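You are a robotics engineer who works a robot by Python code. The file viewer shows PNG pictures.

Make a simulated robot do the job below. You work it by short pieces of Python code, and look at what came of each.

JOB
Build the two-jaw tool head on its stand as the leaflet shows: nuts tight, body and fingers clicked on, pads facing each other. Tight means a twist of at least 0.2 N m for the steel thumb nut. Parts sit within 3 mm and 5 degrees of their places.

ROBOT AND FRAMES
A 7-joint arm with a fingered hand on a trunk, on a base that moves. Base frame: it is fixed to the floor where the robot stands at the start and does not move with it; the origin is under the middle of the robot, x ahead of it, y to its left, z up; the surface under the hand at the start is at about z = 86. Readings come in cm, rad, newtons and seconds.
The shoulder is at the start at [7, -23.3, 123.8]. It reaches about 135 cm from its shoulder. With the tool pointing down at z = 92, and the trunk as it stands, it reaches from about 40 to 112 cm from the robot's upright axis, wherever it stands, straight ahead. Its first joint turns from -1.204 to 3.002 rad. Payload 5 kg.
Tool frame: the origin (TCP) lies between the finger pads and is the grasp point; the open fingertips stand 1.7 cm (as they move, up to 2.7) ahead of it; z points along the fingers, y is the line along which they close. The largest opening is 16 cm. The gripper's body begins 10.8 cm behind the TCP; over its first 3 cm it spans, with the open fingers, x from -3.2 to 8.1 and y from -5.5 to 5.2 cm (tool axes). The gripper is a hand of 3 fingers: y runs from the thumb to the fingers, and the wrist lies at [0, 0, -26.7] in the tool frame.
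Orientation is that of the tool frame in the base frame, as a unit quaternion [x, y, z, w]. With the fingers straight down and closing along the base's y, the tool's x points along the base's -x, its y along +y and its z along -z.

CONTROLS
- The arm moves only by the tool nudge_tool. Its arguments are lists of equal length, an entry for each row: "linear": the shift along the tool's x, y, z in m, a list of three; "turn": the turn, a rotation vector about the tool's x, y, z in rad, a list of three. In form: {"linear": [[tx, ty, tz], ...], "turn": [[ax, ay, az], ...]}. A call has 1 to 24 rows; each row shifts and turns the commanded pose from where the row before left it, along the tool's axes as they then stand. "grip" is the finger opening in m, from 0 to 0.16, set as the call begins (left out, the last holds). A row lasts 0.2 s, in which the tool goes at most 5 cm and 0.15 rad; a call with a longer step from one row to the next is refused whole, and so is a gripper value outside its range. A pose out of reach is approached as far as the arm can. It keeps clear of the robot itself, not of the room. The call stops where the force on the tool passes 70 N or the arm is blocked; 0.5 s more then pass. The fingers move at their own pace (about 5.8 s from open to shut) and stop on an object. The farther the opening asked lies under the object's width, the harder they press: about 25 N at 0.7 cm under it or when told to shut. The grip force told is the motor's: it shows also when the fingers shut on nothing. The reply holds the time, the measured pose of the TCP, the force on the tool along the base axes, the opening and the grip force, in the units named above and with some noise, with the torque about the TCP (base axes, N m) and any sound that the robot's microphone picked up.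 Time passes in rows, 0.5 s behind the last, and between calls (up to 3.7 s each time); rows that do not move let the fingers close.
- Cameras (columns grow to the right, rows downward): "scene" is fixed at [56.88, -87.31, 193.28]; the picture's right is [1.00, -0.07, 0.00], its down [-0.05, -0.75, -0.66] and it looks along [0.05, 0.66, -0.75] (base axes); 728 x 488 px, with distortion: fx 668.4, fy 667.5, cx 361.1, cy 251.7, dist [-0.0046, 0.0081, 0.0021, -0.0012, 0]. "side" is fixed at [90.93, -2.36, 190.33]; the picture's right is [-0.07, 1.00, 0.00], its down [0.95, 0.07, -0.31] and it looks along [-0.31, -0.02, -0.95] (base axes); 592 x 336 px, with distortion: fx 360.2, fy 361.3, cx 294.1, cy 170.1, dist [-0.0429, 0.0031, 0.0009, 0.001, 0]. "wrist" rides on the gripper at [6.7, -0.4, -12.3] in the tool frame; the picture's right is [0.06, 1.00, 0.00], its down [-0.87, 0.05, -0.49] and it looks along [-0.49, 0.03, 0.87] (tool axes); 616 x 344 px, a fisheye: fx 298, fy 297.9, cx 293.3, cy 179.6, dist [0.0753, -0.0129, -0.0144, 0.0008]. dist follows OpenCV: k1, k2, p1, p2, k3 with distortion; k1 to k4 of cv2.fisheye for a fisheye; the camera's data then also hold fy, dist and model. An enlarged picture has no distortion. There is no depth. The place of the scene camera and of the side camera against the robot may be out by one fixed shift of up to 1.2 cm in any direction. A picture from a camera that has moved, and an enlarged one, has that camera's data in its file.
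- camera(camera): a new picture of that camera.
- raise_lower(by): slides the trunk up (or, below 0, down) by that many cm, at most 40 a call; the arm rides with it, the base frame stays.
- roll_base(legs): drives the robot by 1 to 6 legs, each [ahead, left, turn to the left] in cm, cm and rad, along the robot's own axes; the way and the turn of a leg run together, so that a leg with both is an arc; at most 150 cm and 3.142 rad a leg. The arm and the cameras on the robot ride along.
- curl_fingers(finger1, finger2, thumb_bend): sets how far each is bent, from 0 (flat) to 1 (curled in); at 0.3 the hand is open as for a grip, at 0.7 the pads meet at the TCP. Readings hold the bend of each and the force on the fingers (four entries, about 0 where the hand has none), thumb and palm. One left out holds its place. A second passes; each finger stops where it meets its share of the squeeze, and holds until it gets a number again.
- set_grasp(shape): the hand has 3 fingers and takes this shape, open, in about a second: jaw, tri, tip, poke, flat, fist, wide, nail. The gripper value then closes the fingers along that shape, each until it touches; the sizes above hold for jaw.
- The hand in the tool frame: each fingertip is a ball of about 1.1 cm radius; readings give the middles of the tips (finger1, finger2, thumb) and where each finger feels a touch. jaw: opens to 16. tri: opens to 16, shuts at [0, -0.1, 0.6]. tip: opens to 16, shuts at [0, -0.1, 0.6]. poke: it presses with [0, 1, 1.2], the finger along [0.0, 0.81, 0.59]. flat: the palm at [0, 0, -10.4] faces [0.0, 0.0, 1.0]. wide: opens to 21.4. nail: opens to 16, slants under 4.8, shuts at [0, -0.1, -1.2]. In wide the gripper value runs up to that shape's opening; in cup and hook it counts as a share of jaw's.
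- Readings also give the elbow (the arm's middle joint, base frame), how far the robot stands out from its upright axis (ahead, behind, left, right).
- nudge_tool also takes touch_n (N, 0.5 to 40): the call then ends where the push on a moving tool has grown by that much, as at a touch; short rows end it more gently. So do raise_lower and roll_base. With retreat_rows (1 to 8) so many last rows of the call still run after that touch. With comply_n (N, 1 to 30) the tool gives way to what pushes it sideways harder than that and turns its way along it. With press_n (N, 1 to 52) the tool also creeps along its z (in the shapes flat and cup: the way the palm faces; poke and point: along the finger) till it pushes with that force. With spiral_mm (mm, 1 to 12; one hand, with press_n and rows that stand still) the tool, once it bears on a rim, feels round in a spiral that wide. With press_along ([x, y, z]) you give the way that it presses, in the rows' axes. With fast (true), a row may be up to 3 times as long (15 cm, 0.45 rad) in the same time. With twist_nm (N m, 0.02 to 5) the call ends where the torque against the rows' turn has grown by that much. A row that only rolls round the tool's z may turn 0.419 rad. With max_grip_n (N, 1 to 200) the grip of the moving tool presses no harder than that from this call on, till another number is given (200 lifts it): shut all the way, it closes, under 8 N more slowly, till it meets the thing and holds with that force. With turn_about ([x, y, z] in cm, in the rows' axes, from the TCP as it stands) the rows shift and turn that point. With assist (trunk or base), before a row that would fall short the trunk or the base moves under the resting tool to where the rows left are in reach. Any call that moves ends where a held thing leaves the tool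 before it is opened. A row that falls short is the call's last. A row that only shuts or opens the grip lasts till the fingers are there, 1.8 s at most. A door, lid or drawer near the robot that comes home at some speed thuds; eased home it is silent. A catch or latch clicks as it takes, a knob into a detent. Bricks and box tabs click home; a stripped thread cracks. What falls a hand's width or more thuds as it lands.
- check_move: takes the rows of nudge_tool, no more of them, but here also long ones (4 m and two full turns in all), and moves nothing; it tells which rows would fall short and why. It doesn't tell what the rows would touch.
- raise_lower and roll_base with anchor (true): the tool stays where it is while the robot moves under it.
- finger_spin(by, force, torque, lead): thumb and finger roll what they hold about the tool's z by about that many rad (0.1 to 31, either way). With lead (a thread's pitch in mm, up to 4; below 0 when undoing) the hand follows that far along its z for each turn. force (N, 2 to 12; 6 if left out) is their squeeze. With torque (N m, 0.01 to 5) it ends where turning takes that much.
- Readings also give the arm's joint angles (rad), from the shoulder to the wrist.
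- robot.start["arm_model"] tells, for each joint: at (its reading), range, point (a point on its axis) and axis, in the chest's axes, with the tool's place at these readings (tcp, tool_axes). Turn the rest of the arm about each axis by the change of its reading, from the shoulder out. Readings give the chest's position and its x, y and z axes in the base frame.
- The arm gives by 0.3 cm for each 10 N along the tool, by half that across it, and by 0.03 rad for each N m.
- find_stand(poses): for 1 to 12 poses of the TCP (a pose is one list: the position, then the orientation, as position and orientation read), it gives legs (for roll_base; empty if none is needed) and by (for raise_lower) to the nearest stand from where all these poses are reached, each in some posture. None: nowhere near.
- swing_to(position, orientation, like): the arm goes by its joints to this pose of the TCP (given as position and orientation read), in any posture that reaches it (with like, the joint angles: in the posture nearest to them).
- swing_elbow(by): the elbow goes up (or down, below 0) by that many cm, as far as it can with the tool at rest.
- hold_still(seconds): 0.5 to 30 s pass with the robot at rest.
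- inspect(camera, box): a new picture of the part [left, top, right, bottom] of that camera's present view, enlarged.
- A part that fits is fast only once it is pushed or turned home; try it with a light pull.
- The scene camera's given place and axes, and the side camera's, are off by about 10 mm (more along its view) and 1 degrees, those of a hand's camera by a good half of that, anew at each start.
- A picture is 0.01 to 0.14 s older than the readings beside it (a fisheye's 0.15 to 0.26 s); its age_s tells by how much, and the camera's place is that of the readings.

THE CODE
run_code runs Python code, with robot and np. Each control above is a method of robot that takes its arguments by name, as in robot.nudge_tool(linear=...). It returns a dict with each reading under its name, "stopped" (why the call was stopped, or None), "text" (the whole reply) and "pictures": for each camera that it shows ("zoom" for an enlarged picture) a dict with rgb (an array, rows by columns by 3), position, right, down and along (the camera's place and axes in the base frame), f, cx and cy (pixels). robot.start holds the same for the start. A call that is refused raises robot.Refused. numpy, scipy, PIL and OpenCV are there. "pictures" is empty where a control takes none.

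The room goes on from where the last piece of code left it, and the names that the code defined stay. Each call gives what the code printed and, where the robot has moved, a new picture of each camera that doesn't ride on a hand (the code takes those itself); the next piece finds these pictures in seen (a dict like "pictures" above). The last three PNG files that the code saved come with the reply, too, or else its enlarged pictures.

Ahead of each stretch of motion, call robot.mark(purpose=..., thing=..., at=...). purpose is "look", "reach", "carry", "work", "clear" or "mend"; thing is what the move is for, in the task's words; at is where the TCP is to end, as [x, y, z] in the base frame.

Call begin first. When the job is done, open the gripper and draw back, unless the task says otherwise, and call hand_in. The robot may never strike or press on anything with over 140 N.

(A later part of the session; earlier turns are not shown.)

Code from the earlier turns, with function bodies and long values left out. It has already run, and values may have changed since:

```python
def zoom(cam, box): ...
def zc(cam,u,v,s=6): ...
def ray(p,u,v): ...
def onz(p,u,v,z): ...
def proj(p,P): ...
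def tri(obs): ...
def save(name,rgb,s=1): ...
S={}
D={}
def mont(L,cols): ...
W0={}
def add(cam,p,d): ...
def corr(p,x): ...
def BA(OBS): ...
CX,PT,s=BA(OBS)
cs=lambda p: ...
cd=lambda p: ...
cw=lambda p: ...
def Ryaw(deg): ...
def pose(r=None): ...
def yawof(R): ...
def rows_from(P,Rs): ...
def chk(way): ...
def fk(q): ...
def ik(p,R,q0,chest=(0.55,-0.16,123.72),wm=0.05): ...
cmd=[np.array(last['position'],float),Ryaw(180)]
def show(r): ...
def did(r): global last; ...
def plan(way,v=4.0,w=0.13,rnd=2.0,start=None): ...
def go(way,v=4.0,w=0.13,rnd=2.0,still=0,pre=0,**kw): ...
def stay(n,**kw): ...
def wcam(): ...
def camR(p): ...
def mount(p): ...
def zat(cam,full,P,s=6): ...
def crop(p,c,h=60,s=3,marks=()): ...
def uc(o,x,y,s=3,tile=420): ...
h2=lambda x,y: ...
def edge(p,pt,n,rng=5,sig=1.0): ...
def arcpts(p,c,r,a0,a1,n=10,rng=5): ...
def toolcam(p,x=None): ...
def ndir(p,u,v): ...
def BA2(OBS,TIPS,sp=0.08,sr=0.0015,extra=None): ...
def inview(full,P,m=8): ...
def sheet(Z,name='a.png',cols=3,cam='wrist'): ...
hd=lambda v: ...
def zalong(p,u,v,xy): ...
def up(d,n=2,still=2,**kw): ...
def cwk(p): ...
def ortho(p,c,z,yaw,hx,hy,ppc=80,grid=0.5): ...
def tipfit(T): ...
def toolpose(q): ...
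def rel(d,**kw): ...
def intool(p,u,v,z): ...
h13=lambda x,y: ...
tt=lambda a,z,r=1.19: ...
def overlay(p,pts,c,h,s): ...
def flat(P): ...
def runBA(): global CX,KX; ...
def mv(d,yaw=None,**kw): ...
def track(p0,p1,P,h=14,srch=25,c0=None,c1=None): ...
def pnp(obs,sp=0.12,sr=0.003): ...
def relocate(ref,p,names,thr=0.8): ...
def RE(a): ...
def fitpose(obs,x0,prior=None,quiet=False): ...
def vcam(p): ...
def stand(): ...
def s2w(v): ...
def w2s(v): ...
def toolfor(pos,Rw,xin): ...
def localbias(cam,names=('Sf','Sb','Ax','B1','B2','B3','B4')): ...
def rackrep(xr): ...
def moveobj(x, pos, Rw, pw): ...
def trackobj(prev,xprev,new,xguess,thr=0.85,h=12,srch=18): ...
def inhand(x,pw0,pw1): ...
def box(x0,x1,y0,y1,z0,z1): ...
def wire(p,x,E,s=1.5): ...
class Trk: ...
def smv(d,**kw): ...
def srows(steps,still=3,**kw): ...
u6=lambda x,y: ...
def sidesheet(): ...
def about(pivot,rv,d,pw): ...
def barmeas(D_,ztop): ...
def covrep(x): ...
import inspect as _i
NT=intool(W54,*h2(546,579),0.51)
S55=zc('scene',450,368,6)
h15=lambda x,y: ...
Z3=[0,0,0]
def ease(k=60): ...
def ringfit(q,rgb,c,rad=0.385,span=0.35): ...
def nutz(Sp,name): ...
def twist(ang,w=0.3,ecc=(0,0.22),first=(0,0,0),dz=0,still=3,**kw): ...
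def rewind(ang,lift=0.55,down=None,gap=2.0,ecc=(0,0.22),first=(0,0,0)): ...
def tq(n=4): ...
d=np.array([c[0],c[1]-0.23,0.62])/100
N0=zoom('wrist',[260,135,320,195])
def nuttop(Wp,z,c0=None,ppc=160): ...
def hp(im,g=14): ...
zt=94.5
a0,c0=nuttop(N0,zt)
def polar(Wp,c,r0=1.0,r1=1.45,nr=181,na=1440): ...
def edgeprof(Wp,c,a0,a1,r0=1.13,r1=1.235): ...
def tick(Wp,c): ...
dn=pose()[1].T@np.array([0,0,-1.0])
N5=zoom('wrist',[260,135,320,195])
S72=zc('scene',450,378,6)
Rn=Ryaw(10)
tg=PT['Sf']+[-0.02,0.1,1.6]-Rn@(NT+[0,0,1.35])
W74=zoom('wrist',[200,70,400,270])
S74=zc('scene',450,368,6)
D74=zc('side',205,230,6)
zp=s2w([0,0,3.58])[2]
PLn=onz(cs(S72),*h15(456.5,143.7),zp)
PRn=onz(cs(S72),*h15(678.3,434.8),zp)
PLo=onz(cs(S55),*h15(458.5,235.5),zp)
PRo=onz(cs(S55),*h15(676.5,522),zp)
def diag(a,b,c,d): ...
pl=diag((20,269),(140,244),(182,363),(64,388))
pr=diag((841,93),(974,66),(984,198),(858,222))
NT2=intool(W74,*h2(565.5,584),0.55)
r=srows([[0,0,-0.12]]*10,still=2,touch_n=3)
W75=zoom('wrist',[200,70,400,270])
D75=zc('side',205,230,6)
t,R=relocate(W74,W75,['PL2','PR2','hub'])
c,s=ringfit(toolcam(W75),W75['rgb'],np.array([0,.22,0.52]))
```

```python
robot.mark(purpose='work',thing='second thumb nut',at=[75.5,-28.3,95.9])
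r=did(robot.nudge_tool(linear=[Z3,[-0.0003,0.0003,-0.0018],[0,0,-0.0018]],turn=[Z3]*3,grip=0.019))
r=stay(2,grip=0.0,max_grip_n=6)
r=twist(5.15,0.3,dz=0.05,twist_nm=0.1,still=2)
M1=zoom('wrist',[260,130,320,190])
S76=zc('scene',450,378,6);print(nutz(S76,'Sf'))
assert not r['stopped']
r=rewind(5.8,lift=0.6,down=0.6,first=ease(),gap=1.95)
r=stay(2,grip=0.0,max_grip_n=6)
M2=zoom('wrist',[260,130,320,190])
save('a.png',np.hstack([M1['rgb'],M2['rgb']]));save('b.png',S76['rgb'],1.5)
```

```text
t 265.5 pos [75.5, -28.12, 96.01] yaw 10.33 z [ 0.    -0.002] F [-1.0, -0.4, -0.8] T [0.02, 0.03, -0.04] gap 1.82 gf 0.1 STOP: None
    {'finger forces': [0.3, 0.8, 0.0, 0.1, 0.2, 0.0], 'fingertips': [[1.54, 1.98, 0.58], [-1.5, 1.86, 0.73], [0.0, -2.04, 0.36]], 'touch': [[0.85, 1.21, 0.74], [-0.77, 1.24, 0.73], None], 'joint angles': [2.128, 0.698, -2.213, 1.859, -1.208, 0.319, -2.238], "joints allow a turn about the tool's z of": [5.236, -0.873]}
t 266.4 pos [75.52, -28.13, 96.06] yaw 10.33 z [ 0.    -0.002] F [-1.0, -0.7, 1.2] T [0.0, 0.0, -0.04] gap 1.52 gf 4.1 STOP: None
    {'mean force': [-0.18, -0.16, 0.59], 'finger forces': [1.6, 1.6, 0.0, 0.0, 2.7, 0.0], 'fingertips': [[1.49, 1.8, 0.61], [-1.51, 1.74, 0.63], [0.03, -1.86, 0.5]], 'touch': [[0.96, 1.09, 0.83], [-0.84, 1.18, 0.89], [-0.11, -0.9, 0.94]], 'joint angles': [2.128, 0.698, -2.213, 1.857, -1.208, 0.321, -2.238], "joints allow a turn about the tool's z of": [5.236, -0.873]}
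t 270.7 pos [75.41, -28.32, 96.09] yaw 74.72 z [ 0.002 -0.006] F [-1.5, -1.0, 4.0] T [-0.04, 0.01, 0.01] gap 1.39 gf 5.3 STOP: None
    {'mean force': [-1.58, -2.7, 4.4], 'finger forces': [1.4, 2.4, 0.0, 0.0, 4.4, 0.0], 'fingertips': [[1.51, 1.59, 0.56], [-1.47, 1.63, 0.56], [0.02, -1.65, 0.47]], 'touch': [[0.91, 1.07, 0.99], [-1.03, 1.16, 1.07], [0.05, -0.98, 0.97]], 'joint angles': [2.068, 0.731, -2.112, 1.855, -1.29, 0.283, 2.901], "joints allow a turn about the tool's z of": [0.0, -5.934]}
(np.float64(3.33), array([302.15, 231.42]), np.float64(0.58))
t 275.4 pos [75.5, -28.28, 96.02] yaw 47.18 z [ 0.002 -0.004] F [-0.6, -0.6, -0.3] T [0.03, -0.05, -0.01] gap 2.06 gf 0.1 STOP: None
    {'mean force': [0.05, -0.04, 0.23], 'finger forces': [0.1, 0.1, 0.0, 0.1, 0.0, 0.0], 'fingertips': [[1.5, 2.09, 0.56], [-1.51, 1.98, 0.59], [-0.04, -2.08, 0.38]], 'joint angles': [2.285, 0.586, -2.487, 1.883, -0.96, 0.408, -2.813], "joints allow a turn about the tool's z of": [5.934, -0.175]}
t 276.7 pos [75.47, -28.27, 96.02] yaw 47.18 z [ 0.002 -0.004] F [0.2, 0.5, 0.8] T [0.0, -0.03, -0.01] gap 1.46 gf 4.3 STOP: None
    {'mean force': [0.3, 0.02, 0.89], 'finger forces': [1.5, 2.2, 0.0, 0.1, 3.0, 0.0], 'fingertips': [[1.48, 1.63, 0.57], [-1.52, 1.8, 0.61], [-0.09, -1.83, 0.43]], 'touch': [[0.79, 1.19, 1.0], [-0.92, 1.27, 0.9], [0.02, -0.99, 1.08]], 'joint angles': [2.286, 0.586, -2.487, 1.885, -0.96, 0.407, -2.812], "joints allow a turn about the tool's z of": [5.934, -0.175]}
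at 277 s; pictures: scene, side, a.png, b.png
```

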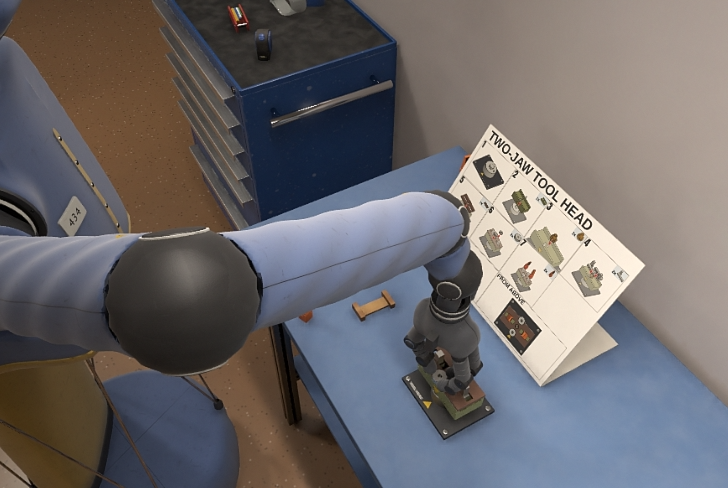

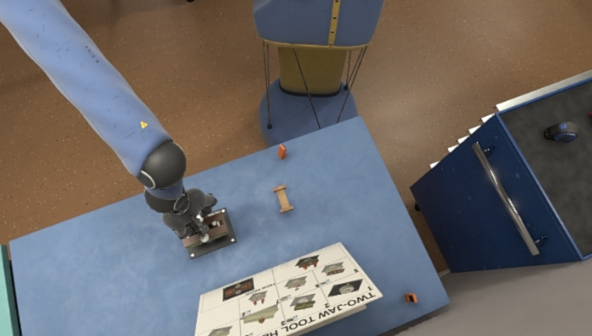

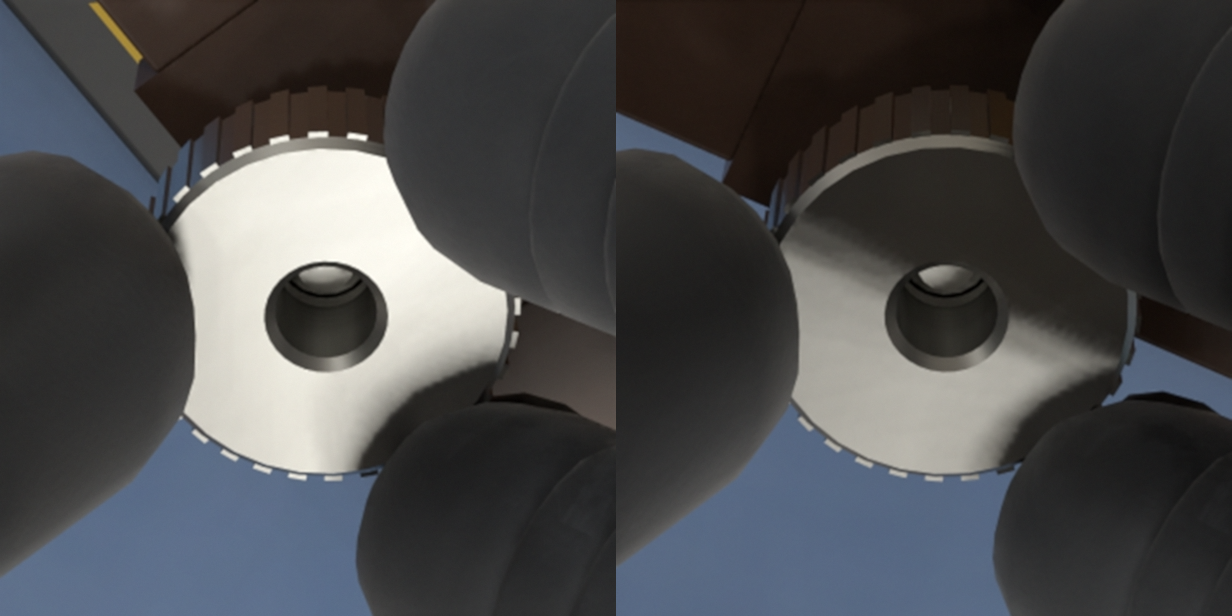

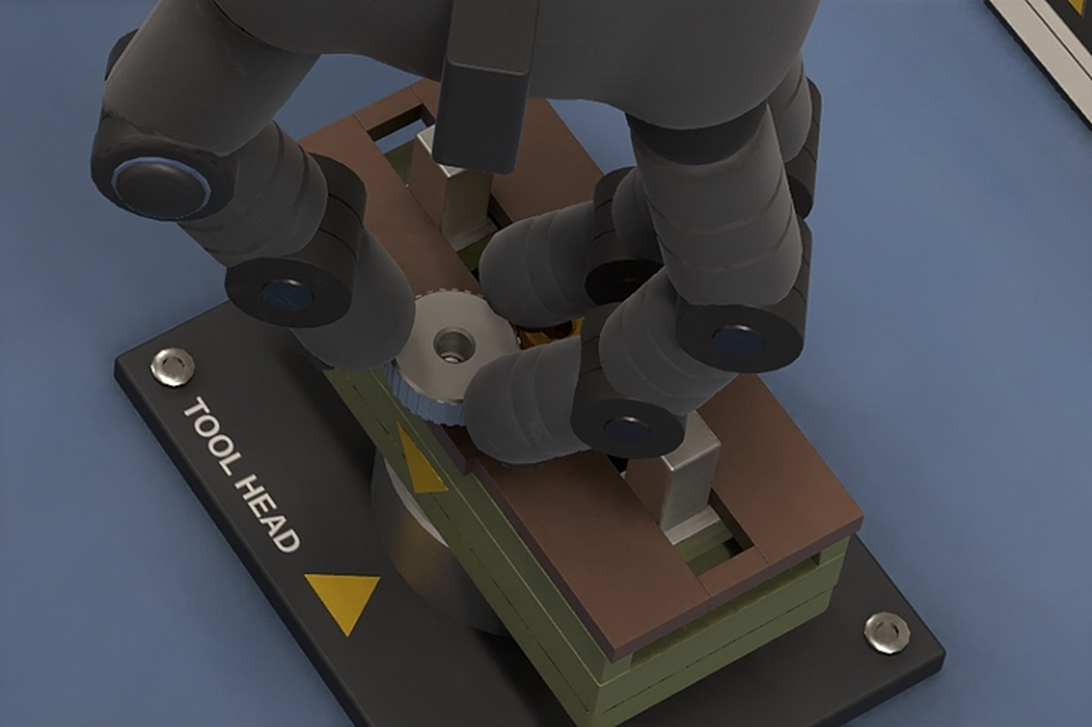

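```python
ims=[]
for k in range(3):
    r=twist(5.78,0.32,dz=0.18,twist_nm=0.07,still=2)
    M=zoom('wrist',[260,130,320,190]);ims.append(M['rgb'])
    S77=zc('scene',450,378,6);print(nutz(S77,'Sf'))
    if r['stopped']: break
    r=rewind(5.78,lift=0.75,down=0.63,first=ease(),gap=1.85)
    r=stay(2,grip=0.0,max_grip_n=8)
save('a.png',np.hstack(ims),0.7);save('b.png',S77['rgb'],1.5)
```

```text
t 281.2 pos [75.33, -28.43, 96.01] yaw 76.03 z [ 0.001 -0.004] F [-0.9, -0.2, 7.4] T [0.02, -0.02, 0.01] gap 1.37 gf 5.1 STOP: None
    {'mean force': [0.13, -0.01, 6.87], 'finger forces': [3.4, 2.8, 0.1, 0.0, 5.2, 0.0], 'fingertips': [[1.52, 1.44, 0.44], [-1.51, 1.52, 0.52], [0.04, -1.69, 0.41]], 'touch': [[1.03, 1.06, 1.1], [-0.9, 1.07, 1.13], [0.03, -1.04, 1.07]], 'joint angles': [2.039, 0.745, -2.068, 1.85, -1.321, 0.271, 2.868], "joints allow a turn about the tool's z of": [0.175, -5.934]}
(np.float64(3.245), array([301.45, 232.91]), np.float64(0.62))
t 285.9 pos [75.27, -28.27, 95.98] yaw 47.29 z [ 0.008 -0.003] F [-0.2, 0.0, -0.1] T [-0.02, 0.0, -0.05] gap 1.91 gf 0.1 STOP: None
    {'mean force': [0.16, -0.19, -0.15], 'finger forces': [0.0, 0.0, 0.0, 0.0, 0.1, 0.0], 'fingertips': [[1.58, 2.0, 0.51], [-1.49, 2.04, 0.59], [-0.01, -2.07, 0.47]], 'joint angles': [2.286, 0.588, -2.487, 1.888, -0.956, 0.401, -2.812], "joints allow a turn about the tool's z of": [5.934, -0.175]}
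t 287.1 pos [75.4, -28.28, 95.95] yaw 47.29 z [ 0.008 -0.003] F [0.7, 0.5, 1.6] T [0.01, 0.0, -0.02] gap 1.36 gf 5.3 STOP: None
    {'mean force': [0.37, -0.31, 0.84], 'finger forces': [2.3, 2.6, 0.0, 0.1, 4.0, 0.0], 'fingertips': [[1.49, 1.64, 0.6], [-1.4, 1.71, 0.62], [-0.06, -1.76, 0.4]], 'touch': [[0.83, 1.1, 0.99], [-0.93, 1.18, 1.04], [-0.16, -0.95, 0.94]], 'joint angles': [2.286, 0.588, -2.487, 1.888, -0.958, 0.403, -2.812], "joints allow a turn about the tool's z of": [5.934, -0.175]}
t 291.6 pos [75.39, -28.45, 96.01] yaw 75.94 z [-0.001 -0.008] F [0.1, 0.9, 7.8] T [-0.02, -0.04, 0.05] gap 1.27 gf 4.8 STOP: None
    {'mean force': [0.1, 0.61, 7.63], 'finger forces': [3.0, 2.6, 0.0, 0.1, 4.7, 0.1], 'fingertips': [[1.47, 1.34, 0.54], [-1.52, 1.53, 0.57], [0.02, -1.57, 0.42]], 'touch': [[0.87, 0.92, 1.25], [-1.03, 1.09, 1.2], [-0.07, -1.03, 1.27]], 'joint angles': [2.035, 0.745, -2.063, 1.848, -1.326, 0.269, 2.869], "joints allow a turn about the tool's z of": [0.175, -5.934]}
(np.float64(3.155), array([301.46, 234.54]), np.float64(0.56))
t 296.3 pos [75.4, -28.31, 95.86] yaw 47.39 z [ 0.002 -0.004] F [-0.2, 0.6, 0.2] T [0.01, 0.0, -0.01] gap 1.89 gf 0.1 STOP: None
    {'mean force': [0.22, -0.28, 0.14], 'finger forces': [0.0, 0.1, 0.0, 0.1, 0.1, 0.0], 'fingertips': [[1.55, 1.96, 0.61], [-1.53, 1.94, 0.56], [-0.01, -2.22, 0.5]], 'joint angles': [2.285, 0.585, -2.489, 1.885, -0.956, 0.405, -2.813], "joints allow a turn about the tool's z of": [5.934, -0.175]}
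t 297.7 pos [75.33, -28.32, 95.98] yaw 47.28 z [ 0.002 -0.004] F [-0.8, 0.5, 3.9] T [0.04, 0.02, 0.0] gap 1.07 gf 5.2 STOP: None
    {'mean force': [-0.64, 0.21, 1.28], 'finger forces': [1.7, 2.6, 0.0, 0.0, 5.5, 0.1], 'fingertips': [[1.45, 1.6, 0.57], [-1.46, 1.64, 0.61], [0.01, -1.74, 0.48]], 'touch': [[0.94, 1.1, 1.09], [-0.93, 1.1, 1.12], [0.04, -0.94, 1.16]], 'joint angles': [2.286, 0.585, -2.489, 1.885, -0.956, 0.407, -2.813], "joints allow a turn about the tool's z of": [5.934, -0.175]}
t 302.1 pos [75.26, -28.37, 96.0] yaw 76.10 z [ 0.004 -0.005] F [-0.5, -2.2, 7.3] T [-0.04, 0.02, 0.04] gap 1.01 gf 4.6 STOP: None
    {'mean force': [-1.1, -1.25, 6.96], 'finger forces': [2.6, 3.9, 0.1, 0.0, 5.4, 0.1], 'fingertips': [[1.49, 1.34, 0.48], [-1.57, 1.55, 0.62], [0.05, -1.64, 0.49]], 'touch': [[0.98, 1.09, 1.45], [-1.0, 1.13, 1.13], [0.1, -0.93, 1.18]], 'joint angles': [2.032, 0.745, -2.061, 1.85, -1.326, 0.265, 2.869], "joints allow a turn about the tool's z of": [0.175, -5.934]}
(np.float64(3.085), array([301.11, 235.86]), np.float64(0.59))
t 307.0 pos [75.45, -28.34, 95.73] yaw 47.29 z [ 0.003 -0.003] F [0.6, -0.2, 1.2] T [0.02, -0.01, 0.03] gap 1.86 gf 0.0 STOP: None
    {'mean force': [-0.15, 0.24, 0.23], 'finger forces': [0.1, 0.0, 0.0, 0.0, 0.0, 0.0], 'fingertips': [[1.51, 1.98, 0.57], [-1.44, 1.93, 0.63], [0.01, -2.09, 0.51]], 'joint angles': [2.283, 0.588, -2.487, 1.887, -0.958, 0.401, -2.812], "joints allow a turn about the tool's z of": [5.934, -0.175]}
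t 308.1 pos [75.31, -28.21, 95.81] yaw 47.29 z [ 0.003 -0.001] F [-0.1, -0.1, 2.8] T [0.01, -0.03, 0.02] gap 1.27 gf 5.2 STOP: None
    {'mean force': [0.09, 0.0, 0.77], 'finger forces': [2.7, 2.2, 0.0, 0.1, 3.7, 0.0], 'fingertips': [[1.5, 1.51, 0.54], [-1.51, 1.67, 0.59], [0.03, -1.7, 0.46]], 'touch': [[0.83, 1.09, 1.11], [-0.86, 1.21, 1.05], [-0.14, -0.97, 1.15]], 'joint angles': [2.285, 0.588, -2.487, 1.887, -0.958, 0.401, -2.812], "joints allow a turn about the tool's z of": [5.934, -0.175]}
at 308 s; pictures: scene, side, a.png, b.png
```

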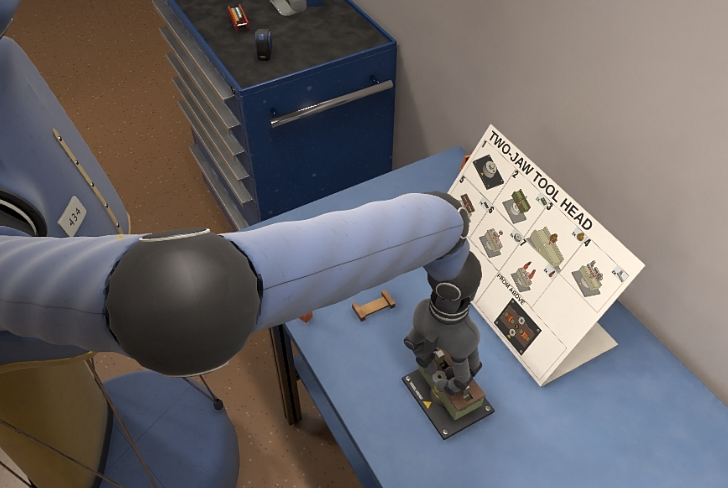

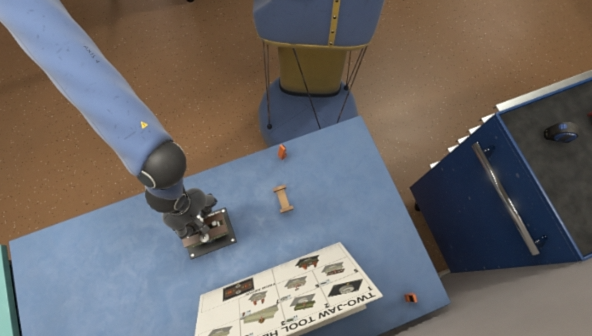

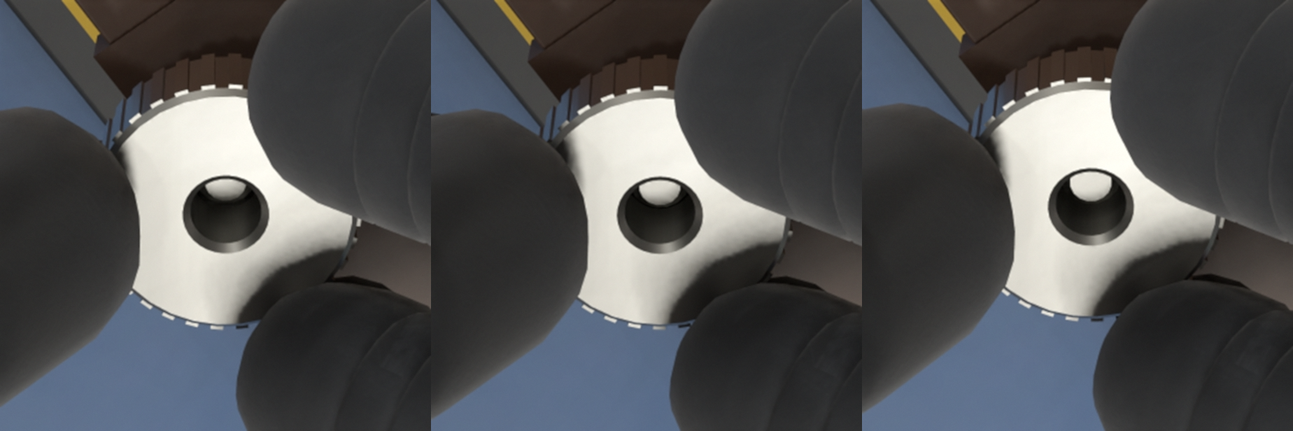

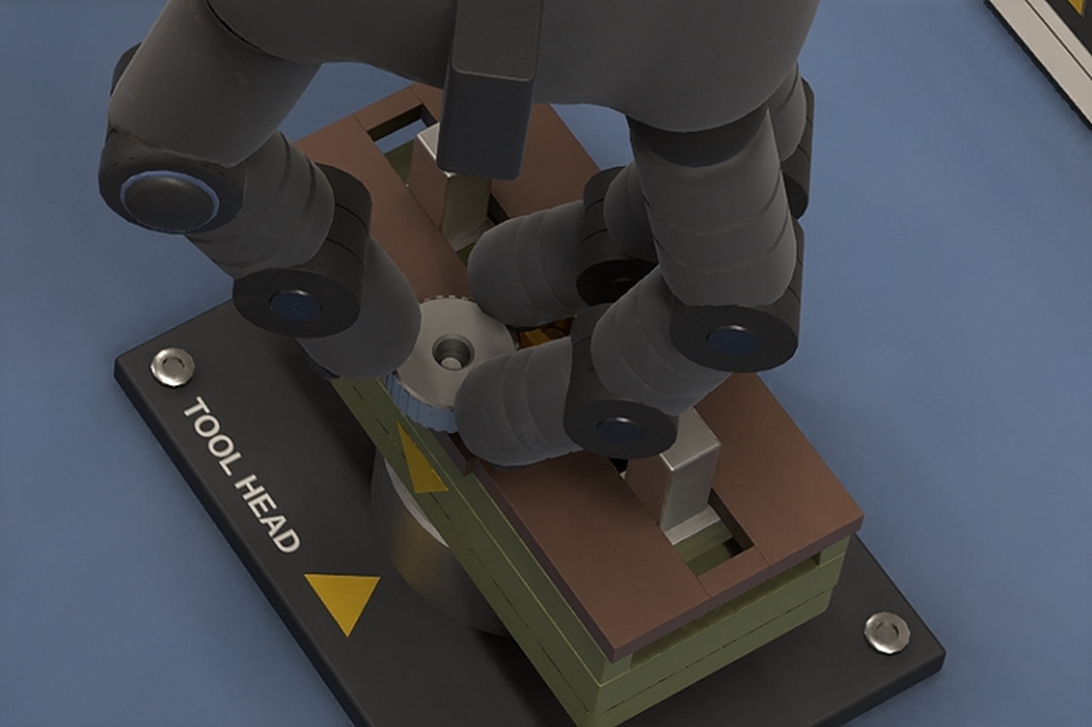

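```python
print(nutz(S72,'Sb'))
M0=zoom('wrist',[260,130,320,190])
r=twist(np.radians(407.3-123),0.26,dz=0.08,twist_nm=0.055,still=2)
M1=zoom('wrist',[260,130,320,190])
S78=zc('scene',450,378,6);print(nutz(S78,'Sf'))
save('a.png',np.hstack([M0['rgb'],M1['rgb']]));save('b.png',S78['rgb'],1.5)
```

```text
(np.float64(3.02), array([445.93, 161.96]), np.float64(0.57))
t 313.1 pos [75.39, -28.46, 96.09] yaw 123.28 z [ 0.001 -0.003] F [0.1, 1.6, 2.4] T [-0.02, 0.07, 0.04] gap 0.87 gf 8.0 STOP: stopped in row 23: the torque grew by the amount asked; the commanded pose is now the measured one
    {'mean force': [-1.6, 1.87, 5.95], 'finger forces': [3.2, 2.2, 0.1, 0.1, 4.8, 0.1], 'fingertips': [[1.44, 1.2, 0.5], [-1.48, 1.35, 0.5], [-0.1, -0.96, 0.15]], 'touch': [[0.94, 0.92, 1.73], [-0.94, 1.15, 1.68], [0.03, -1.02, 1.43]], 'joint angles': [2.082, 0.73, -2.133, 1.855, -1.274, 0.293, 2.053], "joints allow a turn about the tool's z of": [0.873, -5.061], 'stopped in row 23': 'the torque grew by the amount asked; the commanded pose is now the measured one'}
(np.float64(3.42), array([286.7 , 227.18]), np.float64(0.26))
at 313 s; pictures: scene, side, a.png, b.png
```

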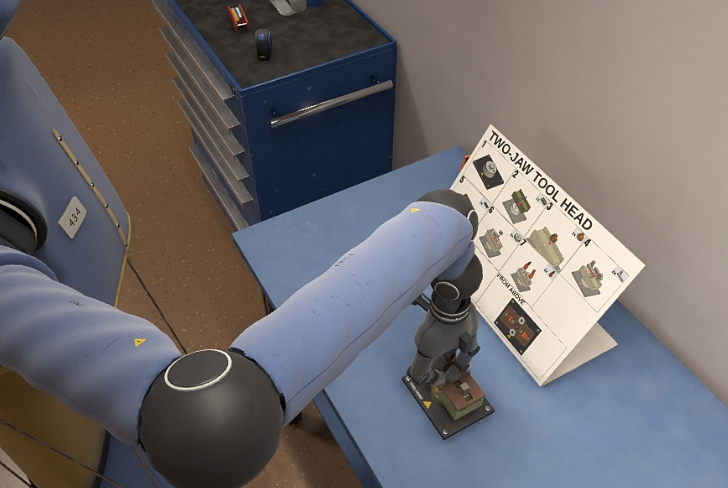

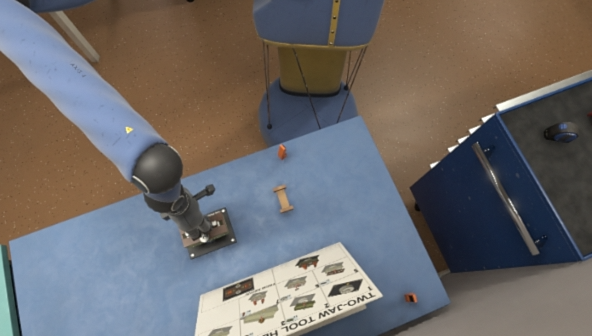

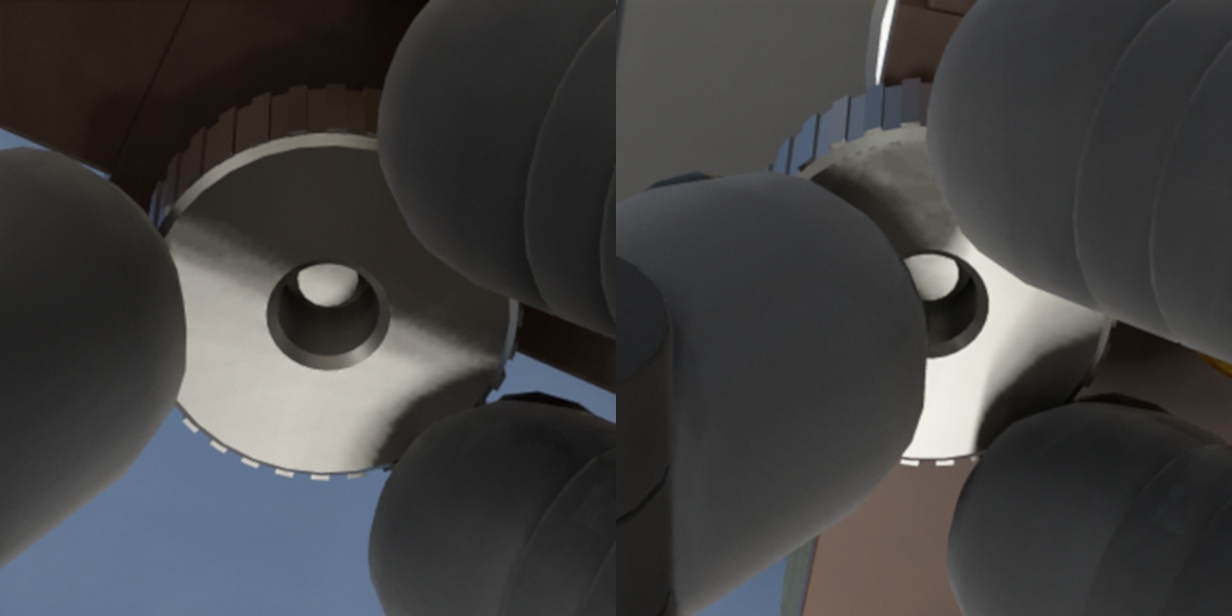

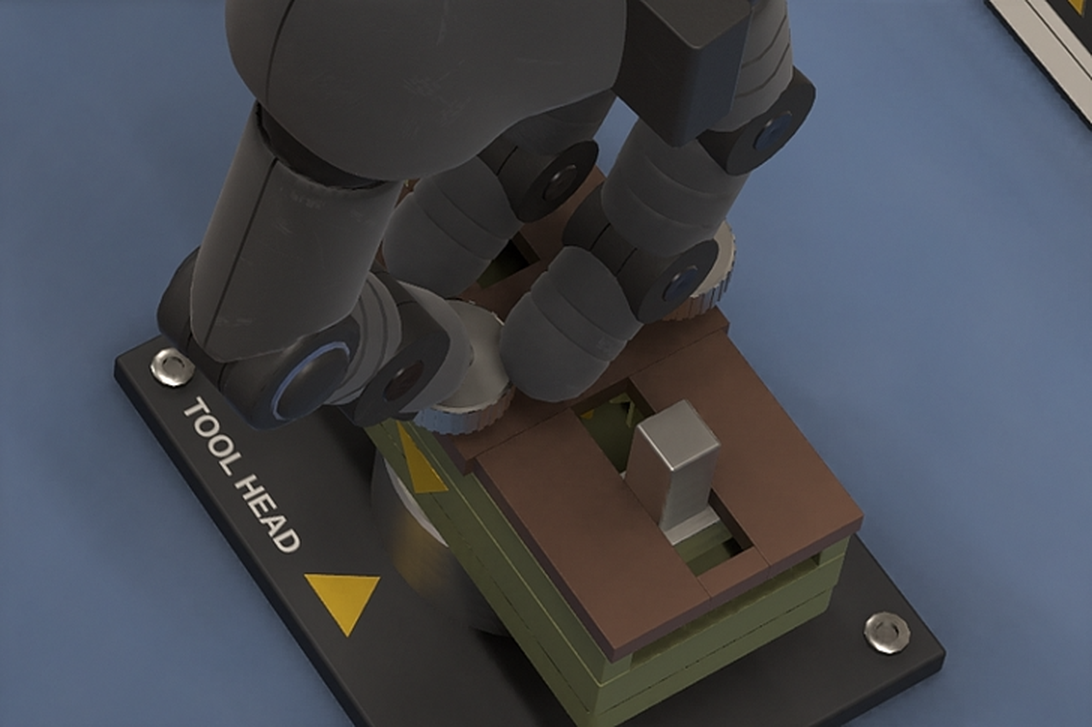

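```python
c=intool(M1,316,303,1.47);print(c)
d=np.array([c[0]+0.03,c[1]-0.26,0.0])/100
r=did(robot.nudge_tool(linear=[Z3,Z3,Z3,(d+[0,0,.002]).tolist(),[0,0,.003],[0,0,.002]],turn=[Z3]*3+[[-0.04,0,0]]*3,turn_about=[0,0.25,0.9],grip=0.0205))
dn=pose()[1].T@np.array([0,0,-1.0])
r=did(robot.nudge_tool(linear=[(dn*0.001).tolist()]*6+[Z3]*2,turn=[Z3]*8,touch_n=1.8))
r=stay(4,grip=0.0,max_grip_n=40)
N0=zoom('wrist',[260,135,320,195]);a0,c0=nuttop(N0,zt);print(tick(N0,c0))
S79=zc('scene',450,378,6)
save('a.png',np.hstack([N0['rgb'],N5['rgb']]));save('b.png',S79['rgb'],1.5)
```

```text
Traceback (most recent call last):
  File "code113", line 1, in <module>
    c=intool(M1,316,303,1.47);print(c)
  File "code29", line 2, in intool
    def intool(p,u,v,z): return onz(toolcam(p),u,v,z)
                                    ~~~~~~~^^^
  File "code11", line 32, in toolcam
    return corr(q,CX['wrist'] if x is None else x)
  File "code6", line 28, in corr
    q['position']=np.array(p['position'])+B@x[:3]
                  ~~~~~~~~~~~~~~~~~~~~~~~^~~~~~~~
TypeError: unsupported operand type(s) for +: 'dict' and 'float'
at 313 s; pictures: none, as the robot has not moved
```

```python
M0=np.array([6.7,-0.4,-12.3])
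c=intool(M1,316,303,1.47);print(c)
assert np.abs(c[:2]-[0,.25]).max()<0.3
d=np.array([c[0]+0.03,c[1]-0.26,0.0])/100
r=did(robot.nudge_tool(linear=[Z3,Z3,Z3,(d+[0,0,.002]).tolist(),[0,0,.003],[0,0,.002]],turn=[Z3]*3+[[-0.04,0,0]]*3,turn_about=[0,0.25,0.9],grip=0.0205))
dn=pose()[1].T@np.array([0,0,-1.0])
r=did(robot.nudge_tool(linear=[(dn*0.001).tolist()]*6+[Z3]*2,turn=[Z3]*8,touch_n=1.8))
r=stay(4,grip=0.0,max_grip_n=40)
N0=zoom('wrist',[260,135,320,195]);a0,c0=nuttop(N0,zt);print(tick(N0,c0))
S79=zc('scene',450,378,6)
save('a.png',np.hstack([N0['rgb'],N5['rgb']]));save('b.png',S79['rgb'],1.5)
```

```text
[-0.223  0.244  1.47 ]
t 315.4 pos [75.41, -28.72, 95.39] yaw 123.15 z [0.101 0.057] F [-0.2, -0.6, -0.6] T [-0.02, 0.0, -0.02] gap 2.01 gf 0.0 STOP: None
    {'finger forces': [0.0, 0.0, 0.1, 0.0, 0.1, 0.0], 'fingertips': [[1.47, 2.02, 0.63], [-1.5, 2.09, 0.74], [-0.02, -2.21, 0.49]], 'joint angles': [2.073, 0.81, -2.114, 1.929, -1.199, 0.19, 2.073], "joints allow a turn about the tool's z of": [0.873, -5.061]}
t 316.9 pos [75.47, -28.71, 95.0] yaw 123.14 z [0.104 0.057] F [-0.8, -0.1, 1.5] T [0.03, -0.05, 0.02] gap 2.02 gf 0.1 STOP: stopped in row 5: the force on the tool changed by as much as was asked; the commanded pose now lies on the row's line, as far along as the tool got
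    {'finger forces': [0.7, 0.7, 0.0, 0.0, 0.1, 0.1], 'fingertips': [[1.47, 2.02, 0.63], [-1.51, 2.06, 0.55], [-0.02, -2.21, 0.49]], 'touch': [[1.97, 1.75, 1.78], [-0.99, 1.91, 1.91], None], 'joint angles': [2.066, 0.812, -2.114, 1.929, -1.194, 0.183, 2.073], "joints allow a turn about the tool's z of": [0.873, -5.061], 'stopped in row 5': "the force on the tool changed by as much as was asked; the commanded pose now lies on the row's line, as far along as the tool got"}
t 318.5 pos [75.38, -28.83, 95.0] yaw 123.14 z [0.104 0.057] F [-3.0, -1.0, 0.8] T [0.01, 0.02, -0.05] gap 1.42 gf 25.0 STOP: None
    {'mean force': [-0.98, -0.26, 1.21], 'finger forces': [12.4, 11.3, 0.1, 0.1, 23.0, 0.0], 'fingertips': [[1.51, 1.7, 0.59], [-1.61, 1.49, 0.62], [-0.06, -1.83, 0.39]], 'touch': [[1.15, 1.18, 0.71], [-0.98, 1.02, 0.53], [0.02, -0.94, 0.49]], 'joint angles': [2.066, 0.813, -2.114, 1.93, -1.196, 0.183, 2.073], "joints allow a turn about the tool's z of": [0.873, -5.061]}
(np.float64(7.06), np.float64(6.7))
at 319 s; pictures: scene, side, a.png, b.png
```

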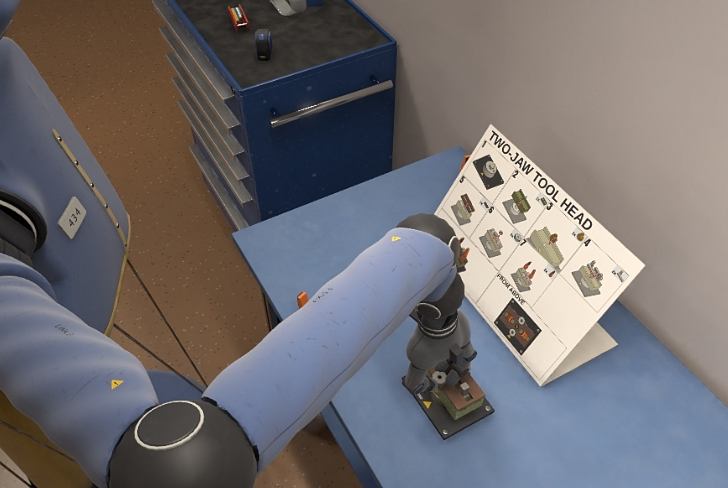

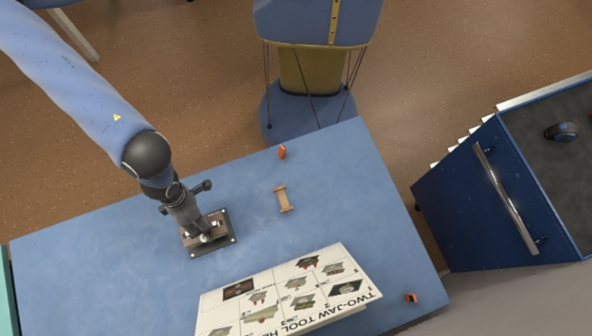

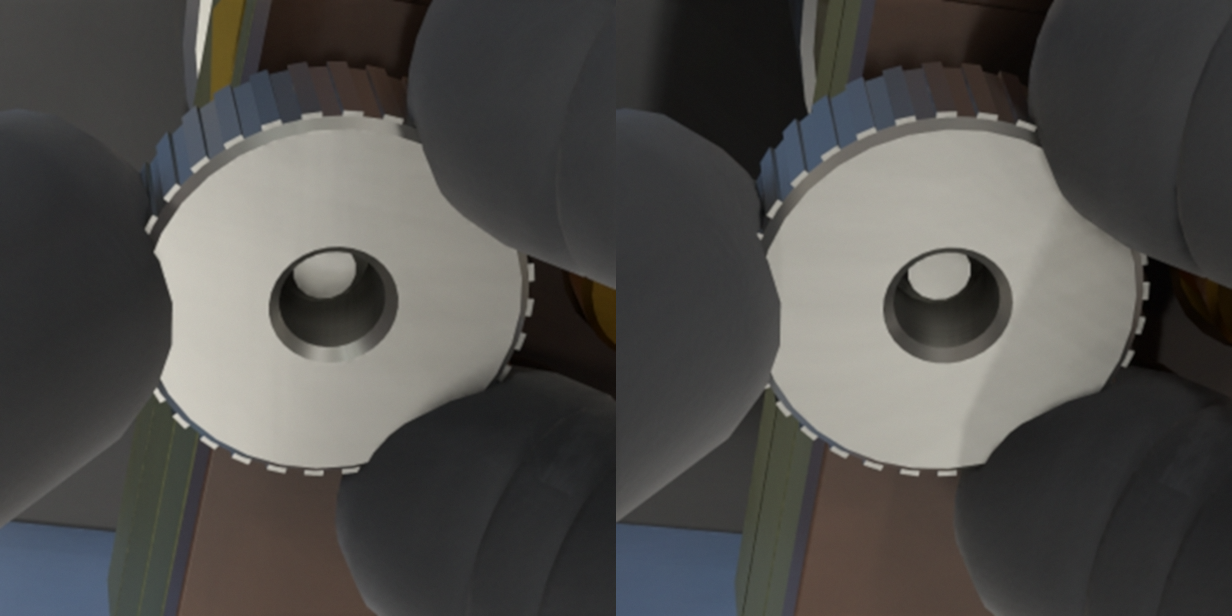

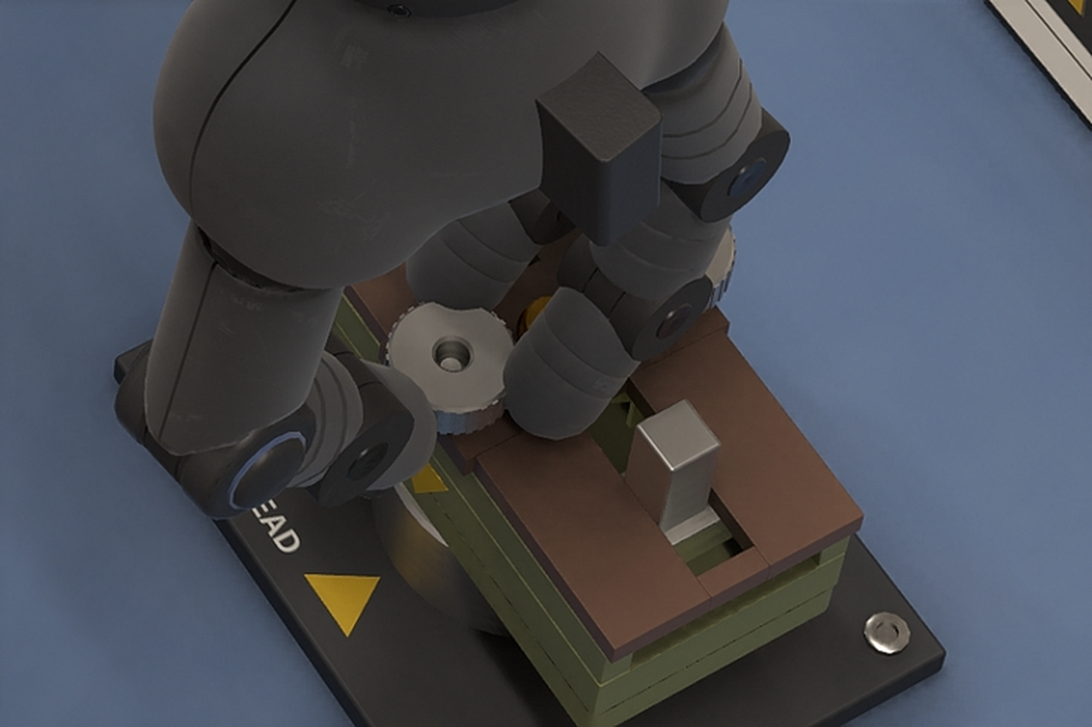

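```python
dn=pose()[1].T@np.array([0,0,-1.0]);ey=np.cross(dn,[1,0,0])
for k in range(3):
    L=[(-ey*0.0003).tolist()]*3 if k<2 else [Z3]*3
    r=did(robot.nudge_tool(linear=L,turn=[(dn*0.042).tolist()]*3,turn_about=[0,0.29,0.55]))
    Nk=zoom('wrist',[260,135,320,195]);ak,ck=nuttop(Nk,zt);print(tick(Nk,ck))
    if r['torque'][2]>0.32: break
tq(3)
Nk=zoom('wrist',[260,135,320,195]);ak,ck=nuttop(Nk,zt);print(tick(Nk,ck))
save('a.png',np.hstack([N0['rgb'],Nk['rgb']]))
```

```text
t 319.6 pos [75.34, -28.79, 95.01] yaw 116.27 z [0.104 0.046] F [-0.8, -2.0, 0.3] T [-0.04, 0.0, 0.15] gap 1.44 gf 25.5 STOP: None
    {'finger forces': [16.7, 12.8, 0.0, 0.0, 23.0, 0.1], 'fingertips': [[1.51, 1.7, 0.59], [-1.61, 1.49, 0.62], [-0.06, -1.83, 0.39]], 'touch': [[0.95, 1.24, 0.46], [-0.93, 1.11, 0.73], [0.07, -0.88, 0.52]], 'joint angles': [2.059, 0.812, -2.1, 1.932, -1.211, 0.175, 2.197], "joints allow a turn about the tool's z of": [0.873, -5.236]}
(np.float64(6.13), np.float64(8.2))
t 320.4 pos [75.27, -28.71, 95.01] yaw 109.37 z [0.115 0.031] F [1.1, 0.7, 2.0] T [-0.06, 0.0, 0.23] gap 1.43 gf 25.3 STOP: None
    {'finger forces': [22.4, 16.0, 0.1, 0.0, 23.6, 0.0], 'fingertips': [[1.51, 1.7, 0.59], [-1.61, 1.49, 0.62], [-0.06, -1.83, 0.39]], 'touch': [[0.97, 1.36, 0.61], [-0.82, 1.17, 0.7], [0.12, -0.93, 0.53]], 'joint angles': [2.051, 0.812, -2.086, 1.941, -1.227, 0.152, 2.325], "joints allow a turn about the tool's z of": [0.698, -5.411]}
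(np.float64(3.07), np.float64(8.2))
t 321.2 pos [75.25, -28.66, 95.01] yaw 102.58 z [0.117 0.019] F [-0.7, -0.2, 2.0] T [-0.07, -0.02, 0.28] gap 1.43 gf 24.6 STOP: None
    {'finger forces': [24.2, 16.1, 0.0, 0.0, 24.8, 0.1], 'fingertips': [[1.51, 1.7, 0.59], [-1.61, 1.49, 0.62], [-0.06, -1.83, 0.39]], 'touch': [[1.0, 1.34, 0.58], [-0.88, 1.08, 0.68], [0.06, -0.91, 0.55]], 'joint angles': [2.051, 0.803, -2.086, 1.943, -1.234, 0.145, 2.452], "joints allow a turn about the tool's z of": [0.524, -5.411]}
(np.float64(7.87), np.float64(11.3))
[0.32 0.3  0.32] [-0.033 -0.007  0.313] [-0.7    0.167  1.733]
(np.float64(7.84), np.float64(10.9))
at 323 s; pictures: scene, side, a.png
```

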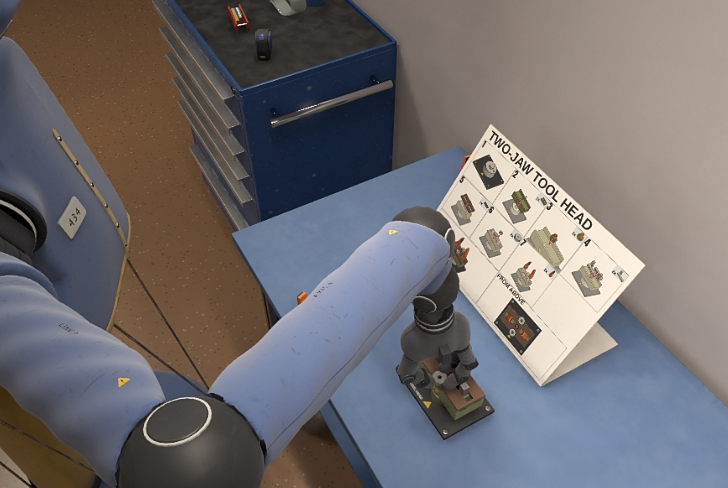

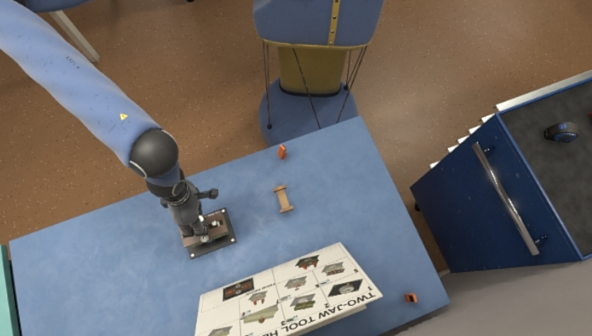

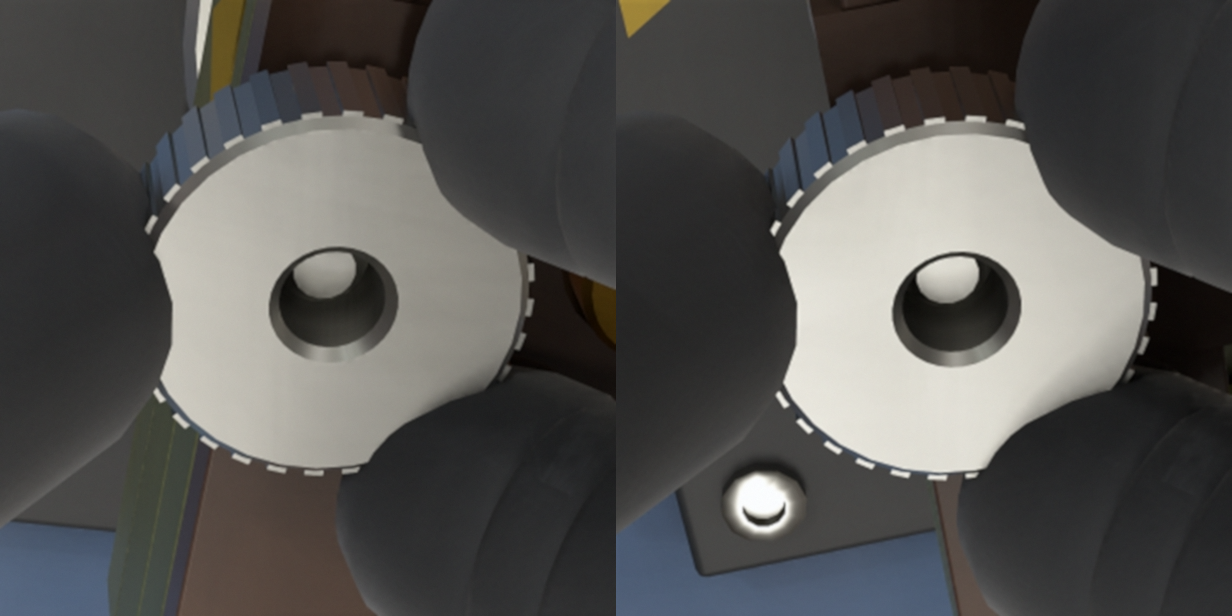

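```python
print([ (k_,p['rgb'].shape) for k_,p in (('SA',S['fingA']),('DA',D['fingA']),('DB',D['fingB']),('WB',W0['fingB']))],list(W0.keys()),list(S.keys()),list(D.keys()))
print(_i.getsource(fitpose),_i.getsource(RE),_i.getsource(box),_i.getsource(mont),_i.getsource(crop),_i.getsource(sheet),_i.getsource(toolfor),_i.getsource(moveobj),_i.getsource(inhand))
save('a.png',S['fingA']['rgb'],1.5);save('b.png',np.vstack([D['fingA']['rgb'],D['fingB']['rgb']]),1.5);save('c.png',W0['fingB']['rgb'],1.5)
```

```text
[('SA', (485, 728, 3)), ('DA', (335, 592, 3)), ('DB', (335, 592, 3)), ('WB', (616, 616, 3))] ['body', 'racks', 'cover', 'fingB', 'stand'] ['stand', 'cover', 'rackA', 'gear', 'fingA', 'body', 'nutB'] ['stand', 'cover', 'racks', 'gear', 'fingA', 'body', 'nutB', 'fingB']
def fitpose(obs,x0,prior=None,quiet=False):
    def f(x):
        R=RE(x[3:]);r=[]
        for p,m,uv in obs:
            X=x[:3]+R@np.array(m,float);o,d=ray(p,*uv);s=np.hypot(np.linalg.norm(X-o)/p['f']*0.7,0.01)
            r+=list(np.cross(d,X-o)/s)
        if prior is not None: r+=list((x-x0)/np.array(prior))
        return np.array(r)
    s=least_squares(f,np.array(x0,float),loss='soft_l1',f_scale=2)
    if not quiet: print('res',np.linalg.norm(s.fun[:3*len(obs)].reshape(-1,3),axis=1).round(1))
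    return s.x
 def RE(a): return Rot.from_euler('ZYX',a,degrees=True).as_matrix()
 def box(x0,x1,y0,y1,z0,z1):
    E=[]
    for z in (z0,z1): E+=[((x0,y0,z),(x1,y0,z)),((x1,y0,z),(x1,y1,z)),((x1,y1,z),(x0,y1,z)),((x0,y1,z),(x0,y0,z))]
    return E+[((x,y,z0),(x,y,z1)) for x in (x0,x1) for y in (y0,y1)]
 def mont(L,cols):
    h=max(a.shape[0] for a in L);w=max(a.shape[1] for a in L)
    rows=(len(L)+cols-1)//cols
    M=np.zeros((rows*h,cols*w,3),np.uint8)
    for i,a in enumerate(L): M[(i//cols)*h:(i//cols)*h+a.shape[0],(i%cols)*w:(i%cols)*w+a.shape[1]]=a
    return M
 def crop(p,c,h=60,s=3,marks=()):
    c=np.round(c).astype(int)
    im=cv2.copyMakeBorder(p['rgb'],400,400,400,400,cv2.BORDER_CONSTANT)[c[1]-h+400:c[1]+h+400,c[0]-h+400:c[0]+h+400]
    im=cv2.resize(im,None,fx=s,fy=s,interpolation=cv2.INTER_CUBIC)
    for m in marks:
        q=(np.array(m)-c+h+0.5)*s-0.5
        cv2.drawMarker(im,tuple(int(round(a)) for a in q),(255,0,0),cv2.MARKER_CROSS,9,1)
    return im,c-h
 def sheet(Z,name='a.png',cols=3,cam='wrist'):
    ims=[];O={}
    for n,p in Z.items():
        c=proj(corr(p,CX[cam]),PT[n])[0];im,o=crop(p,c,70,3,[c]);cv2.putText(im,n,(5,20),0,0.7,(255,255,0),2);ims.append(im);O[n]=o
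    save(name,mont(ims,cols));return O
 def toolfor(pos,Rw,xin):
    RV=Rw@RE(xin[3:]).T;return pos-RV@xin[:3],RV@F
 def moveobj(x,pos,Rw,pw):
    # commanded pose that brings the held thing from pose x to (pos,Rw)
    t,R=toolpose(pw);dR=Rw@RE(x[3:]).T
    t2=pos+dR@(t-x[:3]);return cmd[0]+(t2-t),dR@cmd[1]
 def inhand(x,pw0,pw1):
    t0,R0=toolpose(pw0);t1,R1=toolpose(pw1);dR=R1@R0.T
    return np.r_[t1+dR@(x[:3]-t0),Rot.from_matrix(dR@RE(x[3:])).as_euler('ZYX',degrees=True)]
at 323 s; pictures: a.png, b.png, c.png
```

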